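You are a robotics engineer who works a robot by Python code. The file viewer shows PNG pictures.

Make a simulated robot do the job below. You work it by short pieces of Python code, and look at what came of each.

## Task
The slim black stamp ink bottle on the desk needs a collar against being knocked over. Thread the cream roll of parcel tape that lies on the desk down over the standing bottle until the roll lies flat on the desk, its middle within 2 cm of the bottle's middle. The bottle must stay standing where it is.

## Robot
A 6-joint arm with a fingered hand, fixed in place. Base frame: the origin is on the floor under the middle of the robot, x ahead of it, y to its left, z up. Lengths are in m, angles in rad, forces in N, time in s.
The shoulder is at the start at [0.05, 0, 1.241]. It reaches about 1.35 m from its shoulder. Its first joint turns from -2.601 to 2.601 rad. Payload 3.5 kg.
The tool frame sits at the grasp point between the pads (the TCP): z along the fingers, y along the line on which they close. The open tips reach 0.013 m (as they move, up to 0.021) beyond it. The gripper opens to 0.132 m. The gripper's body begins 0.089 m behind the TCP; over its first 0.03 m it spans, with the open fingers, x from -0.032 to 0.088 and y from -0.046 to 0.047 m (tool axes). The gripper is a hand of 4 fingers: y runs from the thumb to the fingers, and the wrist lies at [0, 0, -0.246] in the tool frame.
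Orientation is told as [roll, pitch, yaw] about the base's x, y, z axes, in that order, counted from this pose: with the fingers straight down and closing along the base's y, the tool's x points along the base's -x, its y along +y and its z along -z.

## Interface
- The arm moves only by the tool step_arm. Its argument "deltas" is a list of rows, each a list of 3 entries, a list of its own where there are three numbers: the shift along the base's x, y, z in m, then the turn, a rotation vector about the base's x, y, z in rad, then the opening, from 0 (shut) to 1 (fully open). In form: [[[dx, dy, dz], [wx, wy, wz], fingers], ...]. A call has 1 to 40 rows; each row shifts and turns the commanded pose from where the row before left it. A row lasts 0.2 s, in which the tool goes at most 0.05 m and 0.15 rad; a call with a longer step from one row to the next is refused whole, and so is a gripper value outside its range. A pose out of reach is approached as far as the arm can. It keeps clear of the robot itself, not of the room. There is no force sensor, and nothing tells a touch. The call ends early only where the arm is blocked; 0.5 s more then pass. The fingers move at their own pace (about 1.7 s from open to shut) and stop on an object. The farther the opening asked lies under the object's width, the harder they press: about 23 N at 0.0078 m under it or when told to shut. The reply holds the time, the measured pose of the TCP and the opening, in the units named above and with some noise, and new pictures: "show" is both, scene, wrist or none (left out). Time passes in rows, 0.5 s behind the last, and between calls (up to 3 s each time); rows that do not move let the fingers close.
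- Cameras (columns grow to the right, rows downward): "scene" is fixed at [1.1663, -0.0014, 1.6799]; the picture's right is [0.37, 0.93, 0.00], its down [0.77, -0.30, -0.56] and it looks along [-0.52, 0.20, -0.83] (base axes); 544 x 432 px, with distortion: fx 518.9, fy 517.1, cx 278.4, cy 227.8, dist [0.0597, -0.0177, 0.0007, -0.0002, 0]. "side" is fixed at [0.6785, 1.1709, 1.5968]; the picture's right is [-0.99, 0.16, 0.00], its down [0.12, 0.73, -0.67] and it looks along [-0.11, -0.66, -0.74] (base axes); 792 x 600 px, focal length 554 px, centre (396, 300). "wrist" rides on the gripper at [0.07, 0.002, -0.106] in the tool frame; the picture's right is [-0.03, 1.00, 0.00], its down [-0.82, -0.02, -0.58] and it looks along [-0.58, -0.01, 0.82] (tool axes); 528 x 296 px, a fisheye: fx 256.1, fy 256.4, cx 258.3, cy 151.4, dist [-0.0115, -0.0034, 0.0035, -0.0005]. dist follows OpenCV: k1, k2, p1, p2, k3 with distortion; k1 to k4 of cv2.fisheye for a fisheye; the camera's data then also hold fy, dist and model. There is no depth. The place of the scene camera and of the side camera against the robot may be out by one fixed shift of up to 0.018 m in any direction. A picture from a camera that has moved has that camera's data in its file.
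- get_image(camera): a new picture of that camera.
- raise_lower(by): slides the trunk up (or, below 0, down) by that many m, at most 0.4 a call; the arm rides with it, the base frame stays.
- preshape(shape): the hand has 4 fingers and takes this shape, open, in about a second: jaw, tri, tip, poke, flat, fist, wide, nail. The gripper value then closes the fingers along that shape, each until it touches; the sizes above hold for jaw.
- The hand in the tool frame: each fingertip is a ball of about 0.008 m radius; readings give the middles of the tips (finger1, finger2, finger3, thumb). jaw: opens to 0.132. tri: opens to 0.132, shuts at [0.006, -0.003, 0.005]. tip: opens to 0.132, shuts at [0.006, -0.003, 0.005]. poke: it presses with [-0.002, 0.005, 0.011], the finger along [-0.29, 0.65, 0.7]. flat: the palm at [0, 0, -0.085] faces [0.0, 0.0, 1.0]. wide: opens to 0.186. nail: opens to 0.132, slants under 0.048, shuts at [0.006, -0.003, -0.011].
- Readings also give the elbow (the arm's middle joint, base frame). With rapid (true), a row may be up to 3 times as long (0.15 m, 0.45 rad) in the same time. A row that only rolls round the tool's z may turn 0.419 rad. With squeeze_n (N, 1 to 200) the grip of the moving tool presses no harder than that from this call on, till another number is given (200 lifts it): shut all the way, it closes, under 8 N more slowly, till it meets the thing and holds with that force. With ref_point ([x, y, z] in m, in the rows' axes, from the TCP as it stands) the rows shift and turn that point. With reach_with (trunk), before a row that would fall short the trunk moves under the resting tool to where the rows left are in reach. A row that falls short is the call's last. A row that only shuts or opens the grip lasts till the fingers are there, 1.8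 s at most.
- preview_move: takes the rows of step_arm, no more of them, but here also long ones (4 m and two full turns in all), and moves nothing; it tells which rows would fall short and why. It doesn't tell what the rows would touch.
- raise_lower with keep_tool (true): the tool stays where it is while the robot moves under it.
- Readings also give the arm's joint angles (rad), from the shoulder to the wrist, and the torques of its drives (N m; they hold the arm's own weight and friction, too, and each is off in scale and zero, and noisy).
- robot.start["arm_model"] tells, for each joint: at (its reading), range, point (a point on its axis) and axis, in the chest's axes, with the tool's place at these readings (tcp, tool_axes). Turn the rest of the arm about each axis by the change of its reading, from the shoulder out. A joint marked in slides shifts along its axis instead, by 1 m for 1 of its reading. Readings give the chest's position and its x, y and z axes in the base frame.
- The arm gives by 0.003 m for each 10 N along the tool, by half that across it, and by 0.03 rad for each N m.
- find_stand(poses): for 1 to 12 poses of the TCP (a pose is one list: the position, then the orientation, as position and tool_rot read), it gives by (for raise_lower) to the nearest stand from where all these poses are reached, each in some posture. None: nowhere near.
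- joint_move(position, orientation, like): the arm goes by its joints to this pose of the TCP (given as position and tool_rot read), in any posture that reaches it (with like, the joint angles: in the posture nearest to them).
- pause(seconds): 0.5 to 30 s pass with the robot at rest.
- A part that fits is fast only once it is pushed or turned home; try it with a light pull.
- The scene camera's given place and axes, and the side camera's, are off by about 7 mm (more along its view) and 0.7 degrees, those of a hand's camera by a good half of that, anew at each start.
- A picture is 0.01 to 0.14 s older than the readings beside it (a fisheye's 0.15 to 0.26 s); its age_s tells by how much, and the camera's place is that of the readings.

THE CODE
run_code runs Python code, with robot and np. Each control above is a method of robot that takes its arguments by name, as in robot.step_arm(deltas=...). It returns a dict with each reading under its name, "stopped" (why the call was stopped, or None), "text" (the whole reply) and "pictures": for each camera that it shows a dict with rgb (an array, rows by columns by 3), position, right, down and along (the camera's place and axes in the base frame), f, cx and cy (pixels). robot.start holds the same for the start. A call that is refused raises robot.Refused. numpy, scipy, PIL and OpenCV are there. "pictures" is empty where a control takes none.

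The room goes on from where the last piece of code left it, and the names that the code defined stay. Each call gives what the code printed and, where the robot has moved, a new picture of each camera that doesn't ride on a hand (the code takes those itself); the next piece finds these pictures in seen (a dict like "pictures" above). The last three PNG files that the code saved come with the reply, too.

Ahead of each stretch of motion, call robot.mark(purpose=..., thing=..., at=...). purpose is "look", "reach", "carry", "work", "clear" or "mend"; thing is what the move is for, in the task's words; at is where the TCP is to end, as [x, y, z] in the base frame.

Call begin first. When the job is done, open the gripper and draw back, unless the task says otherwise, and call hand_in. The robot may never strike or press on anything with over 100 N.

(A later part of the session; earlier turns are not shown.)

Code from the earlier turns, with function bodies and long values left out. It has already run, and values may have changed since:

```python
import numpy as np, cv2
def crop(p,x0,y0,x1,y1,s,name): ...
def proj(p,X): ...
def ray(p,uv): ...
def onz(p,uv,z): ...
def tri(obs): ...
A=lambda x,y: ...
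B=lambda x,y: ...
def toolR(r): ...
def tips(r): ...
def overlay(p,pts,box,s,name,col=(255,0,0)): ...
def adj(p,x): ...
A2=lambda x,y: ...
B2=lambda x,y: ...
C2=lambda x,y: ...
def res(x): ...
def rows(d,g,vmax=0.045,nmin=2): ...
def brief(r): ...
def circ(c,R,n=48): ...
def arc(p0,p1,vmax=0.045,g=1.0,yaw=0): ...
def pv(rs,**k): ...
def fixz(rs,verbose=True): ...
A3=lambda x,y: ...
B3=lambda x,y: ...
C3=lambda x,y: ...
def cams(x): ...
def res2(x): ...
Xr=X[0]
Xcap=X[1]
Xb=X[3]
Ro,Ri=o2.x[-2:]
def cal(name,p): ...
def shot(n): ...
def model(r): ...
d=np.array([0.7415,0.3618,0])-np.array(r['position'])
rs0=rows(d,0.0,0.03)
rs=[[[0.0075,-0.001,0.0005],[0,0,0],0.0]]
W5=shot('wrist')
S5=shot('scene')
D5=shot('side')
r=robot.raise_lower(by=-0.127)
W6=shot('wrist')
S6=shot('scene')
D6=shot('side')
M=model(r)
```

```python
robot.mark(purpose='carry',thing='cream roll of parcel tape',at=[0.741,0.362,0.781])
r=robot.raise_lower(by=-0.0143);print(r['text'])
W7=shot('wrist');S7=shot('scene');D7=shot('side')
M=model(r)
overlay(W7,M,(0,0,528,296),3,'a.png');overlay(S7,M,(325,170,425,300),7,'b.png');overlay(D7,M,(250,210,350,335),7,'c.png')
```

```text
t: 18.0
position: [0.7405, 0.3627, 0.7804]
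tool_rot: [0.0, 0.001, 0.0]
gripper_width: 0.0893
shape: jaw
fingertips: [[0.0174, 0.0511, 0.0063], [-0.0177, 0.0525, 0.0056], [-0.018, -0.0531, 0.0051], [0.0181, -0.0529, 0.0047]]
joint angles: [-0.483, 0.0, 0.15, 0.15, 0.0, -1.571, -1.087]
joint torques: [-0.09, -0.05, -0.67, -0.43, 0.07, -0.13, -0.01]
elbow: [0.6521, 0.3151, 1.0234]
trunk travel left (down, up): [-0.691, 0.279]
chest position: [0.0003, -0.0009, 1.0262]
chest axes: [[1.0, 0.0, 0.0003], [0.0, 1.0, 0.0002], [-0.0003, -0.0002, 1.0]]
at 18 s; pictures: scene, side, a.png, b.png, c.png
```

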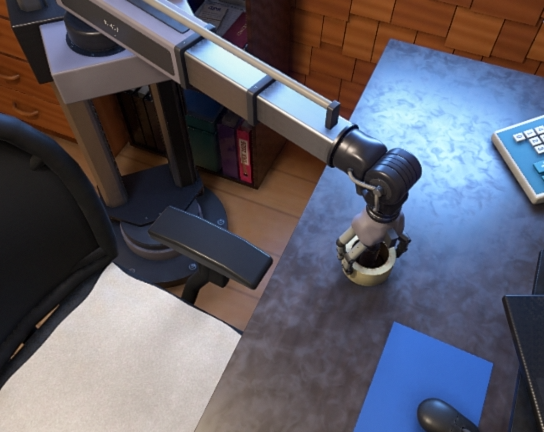

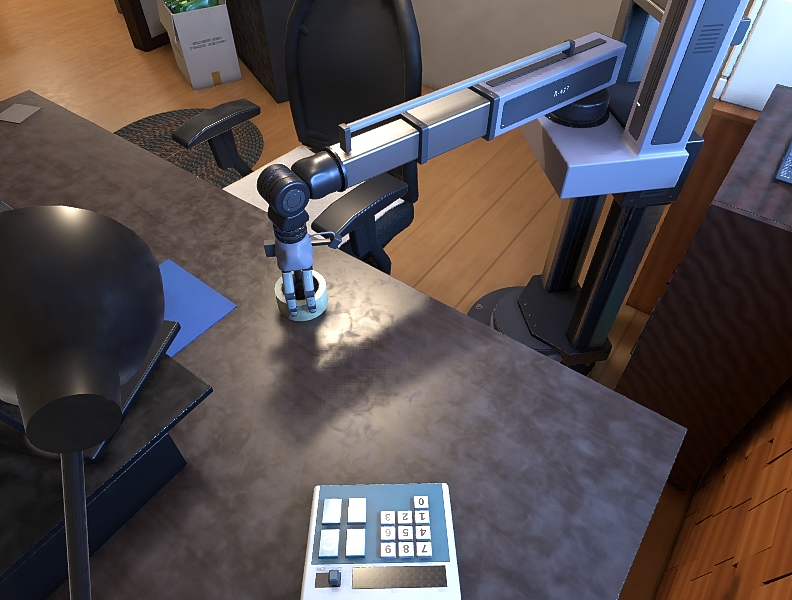

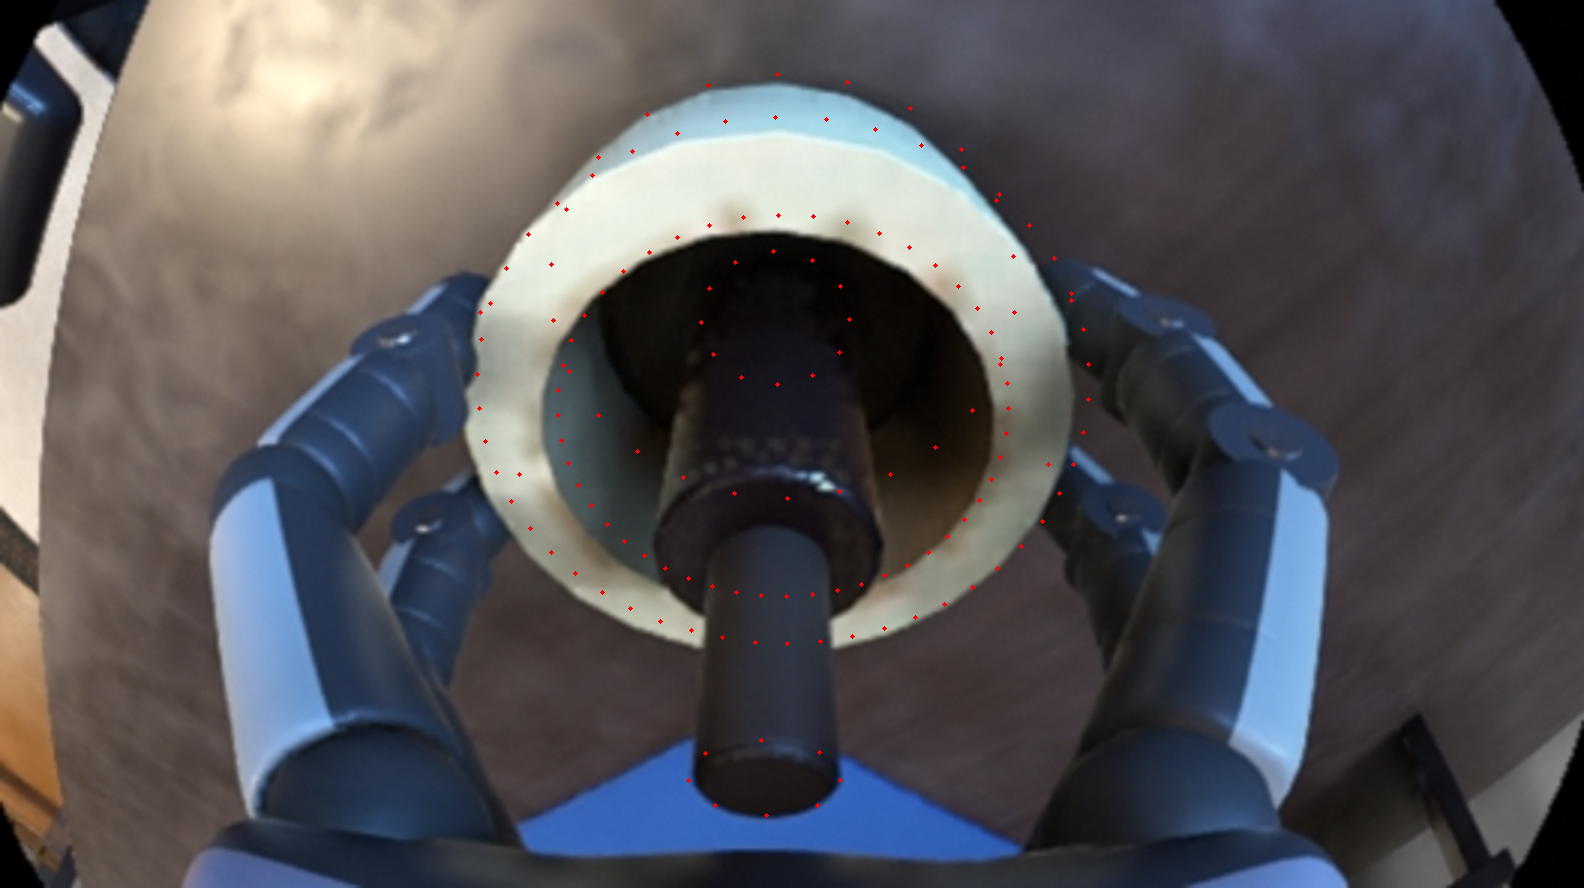

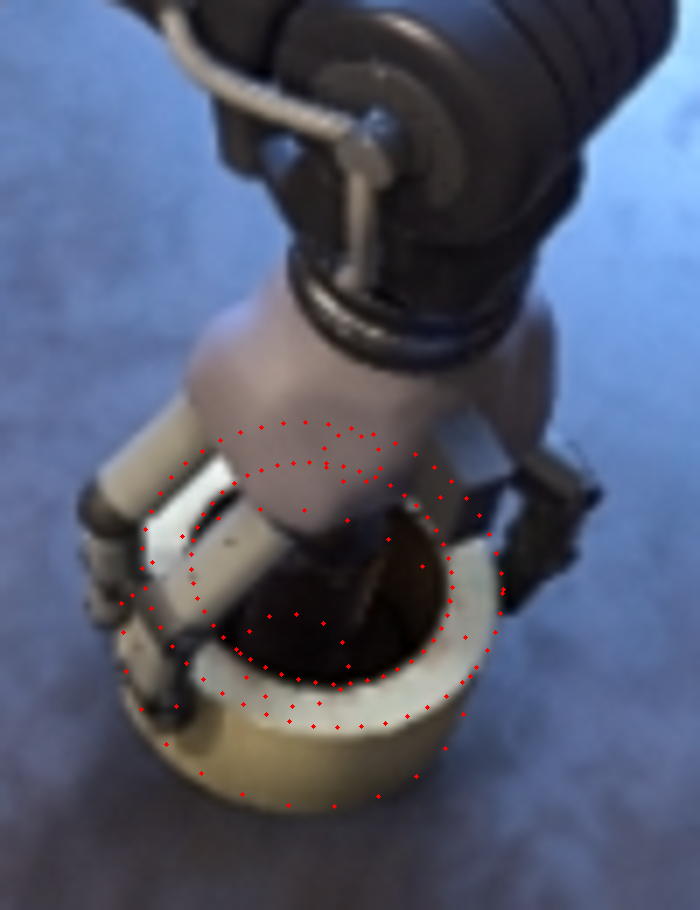

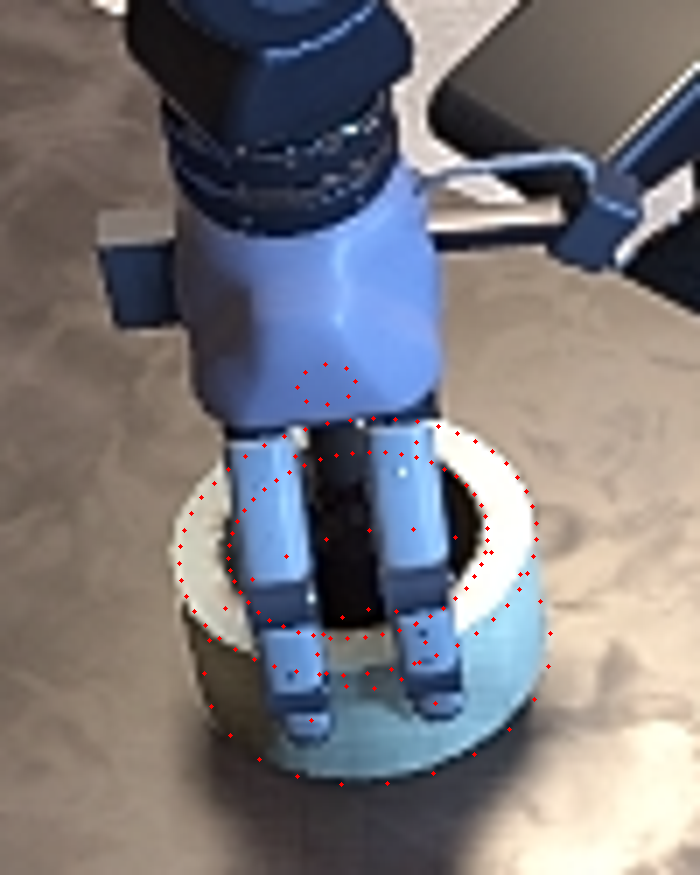

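```python
robot.mark(purpose='clear',thing='cream roll of parcel tape',at=[0.741,0.362,0.98])
r=robot.step_arm(deltas=[[[0,0,0],[0,0,0],1.0]]);brief(r)
if r['gripper_width']>0.125 and np.linalg.norm(np.array(r['position'][:2])-[0.741,0.362])<0.005:
    r=robot.raise_lower(by=0.20);brief(r)
W8=shot('wrist');S8=shot('scene');D8=shot('side')
t=np.r_[Xb[:2],Xr[2]]
M=np.r_[circ(t,Ro-.001),circ(t,Ri),circ(Xb,Ro-.001,24),circ(Xcap,.008,8)]
overlay(W8,M,(170,0,350,150),6,'a.png');overlay(S8,M,(325,215,415,300),9,'b.png');overlay(D8,M,(255,250,345,335),9,'c.png')
```

```text
{'stopped': None, 't': 19.6, 'position': [0.7405, 0.3627, 0.78], 'tool_rot': [0.0, 0.001, 0.0], 'gripper_width': 0.1317, 'joint torques': [-0.06, -0.06, -0.03, -0.08, 0.0, -0.04, 0.0], 'fingertips': [[0.0189, 0.0741, 0.0054], [-0.0178, 0.0744, 0.0053], [-0.0182, -0.0749, 0.0052], [0.0191, -0.074, 0.0051]]}
{'stopped': None, 't': 22.4, 'position': [0.7406, 0.3614, 0.9799], 'tool_rot': [0.0, 0.001, 0.0], 'gripper_width': 0.1318, 'joint torques': [0.02, -0.06, 0.09, 0.02, 0.0, -0.02, 0.0], 'fingertips': [[0.0189, 0.0741, 0.0054], [-0.0178, 0.0744, 0.0053], [-0.0182, -0.0749, 0.0052], [0.0191, -0.074, 0.0051]]}
at 22 s; pictures: scene, side, a.png, b.png, c.png
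```

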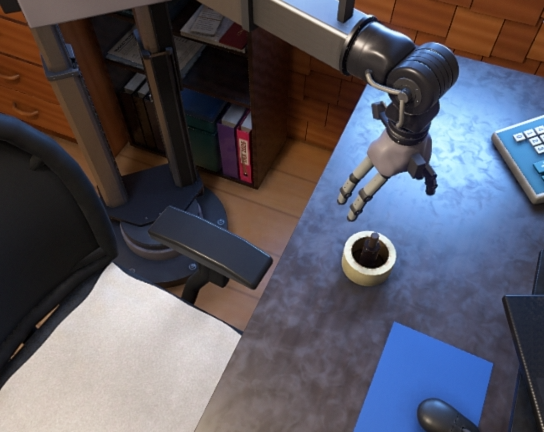

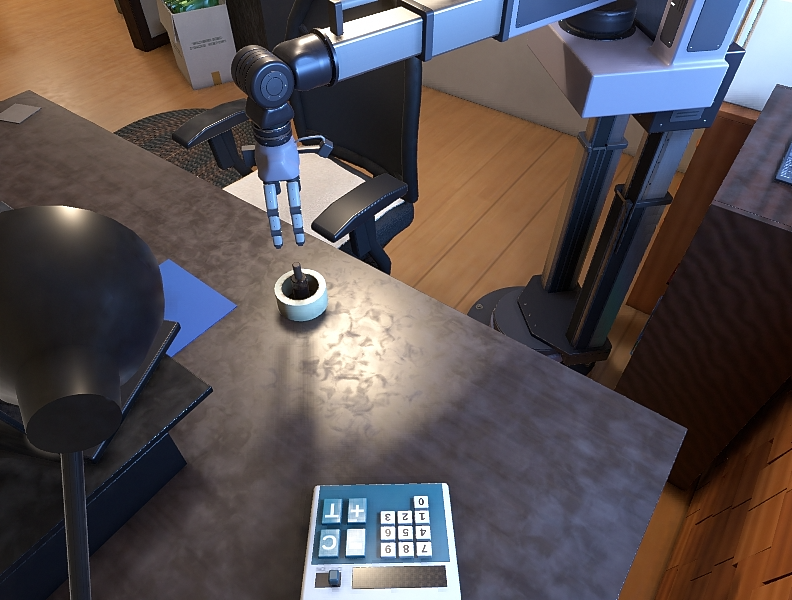

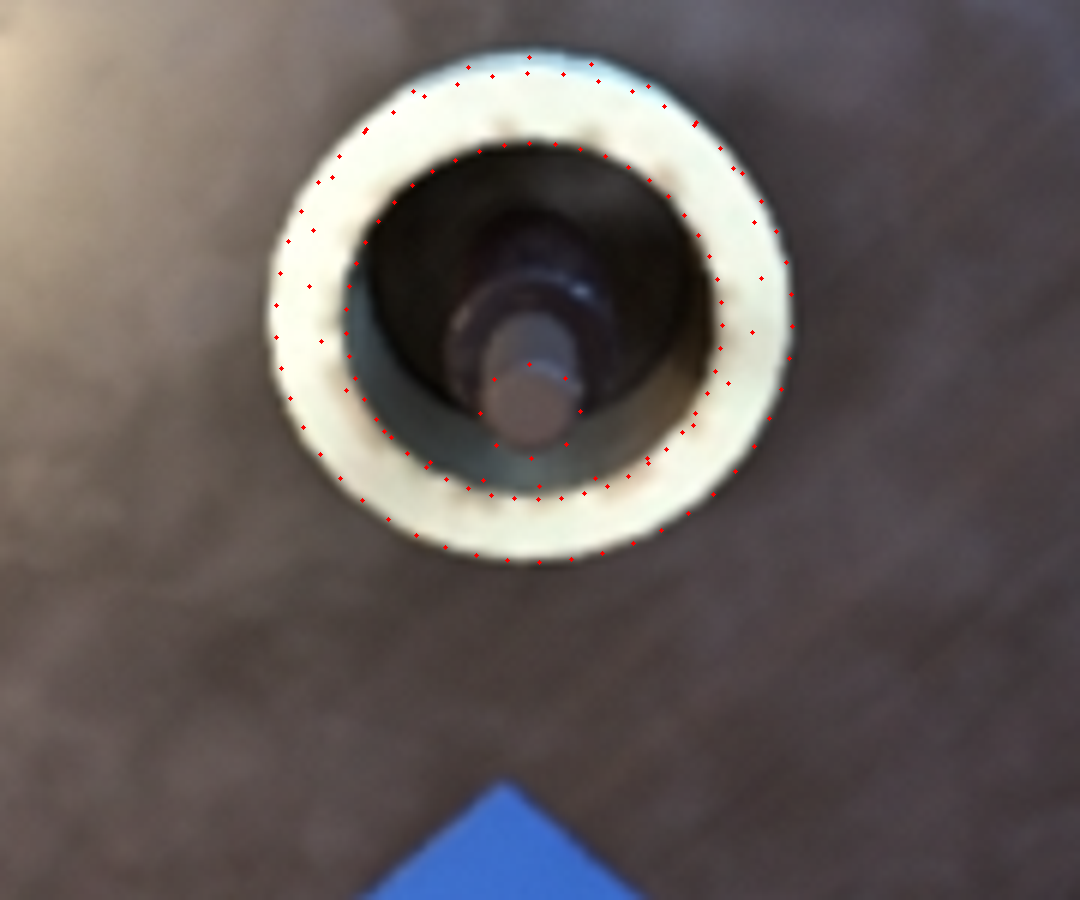

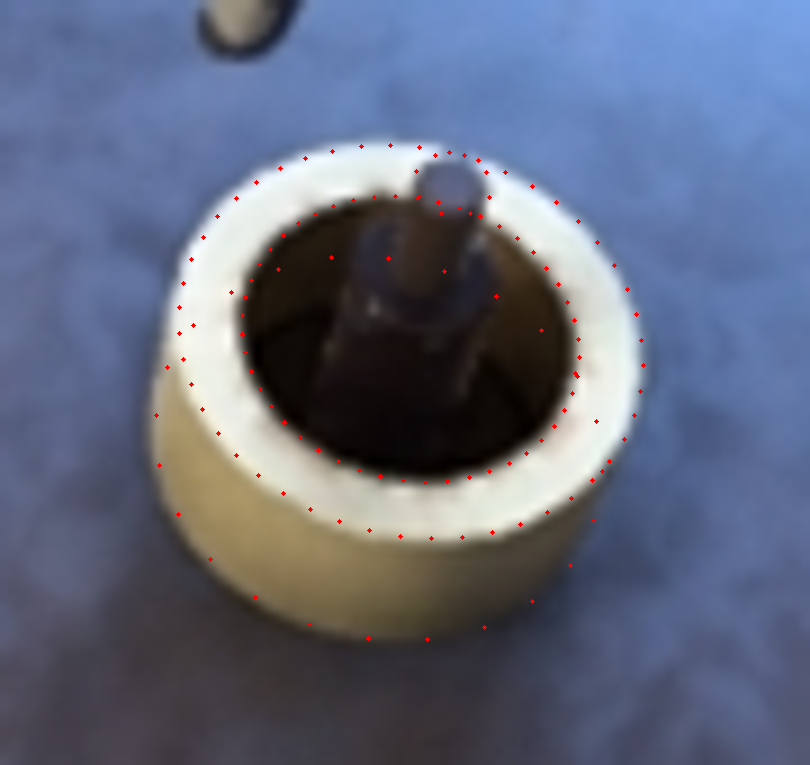

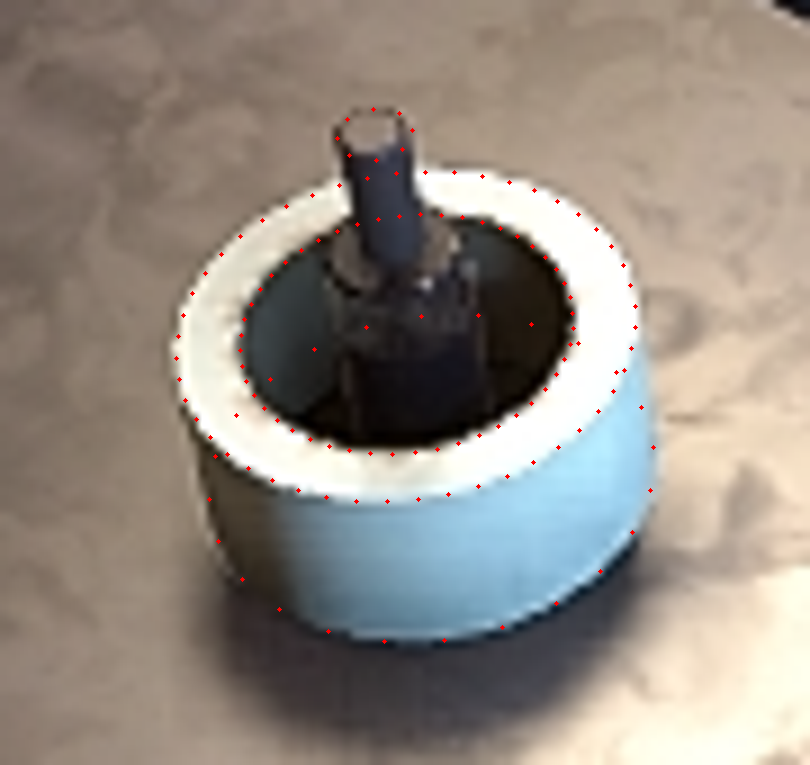

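Request:
hand_in()

```text
Handed in.
```

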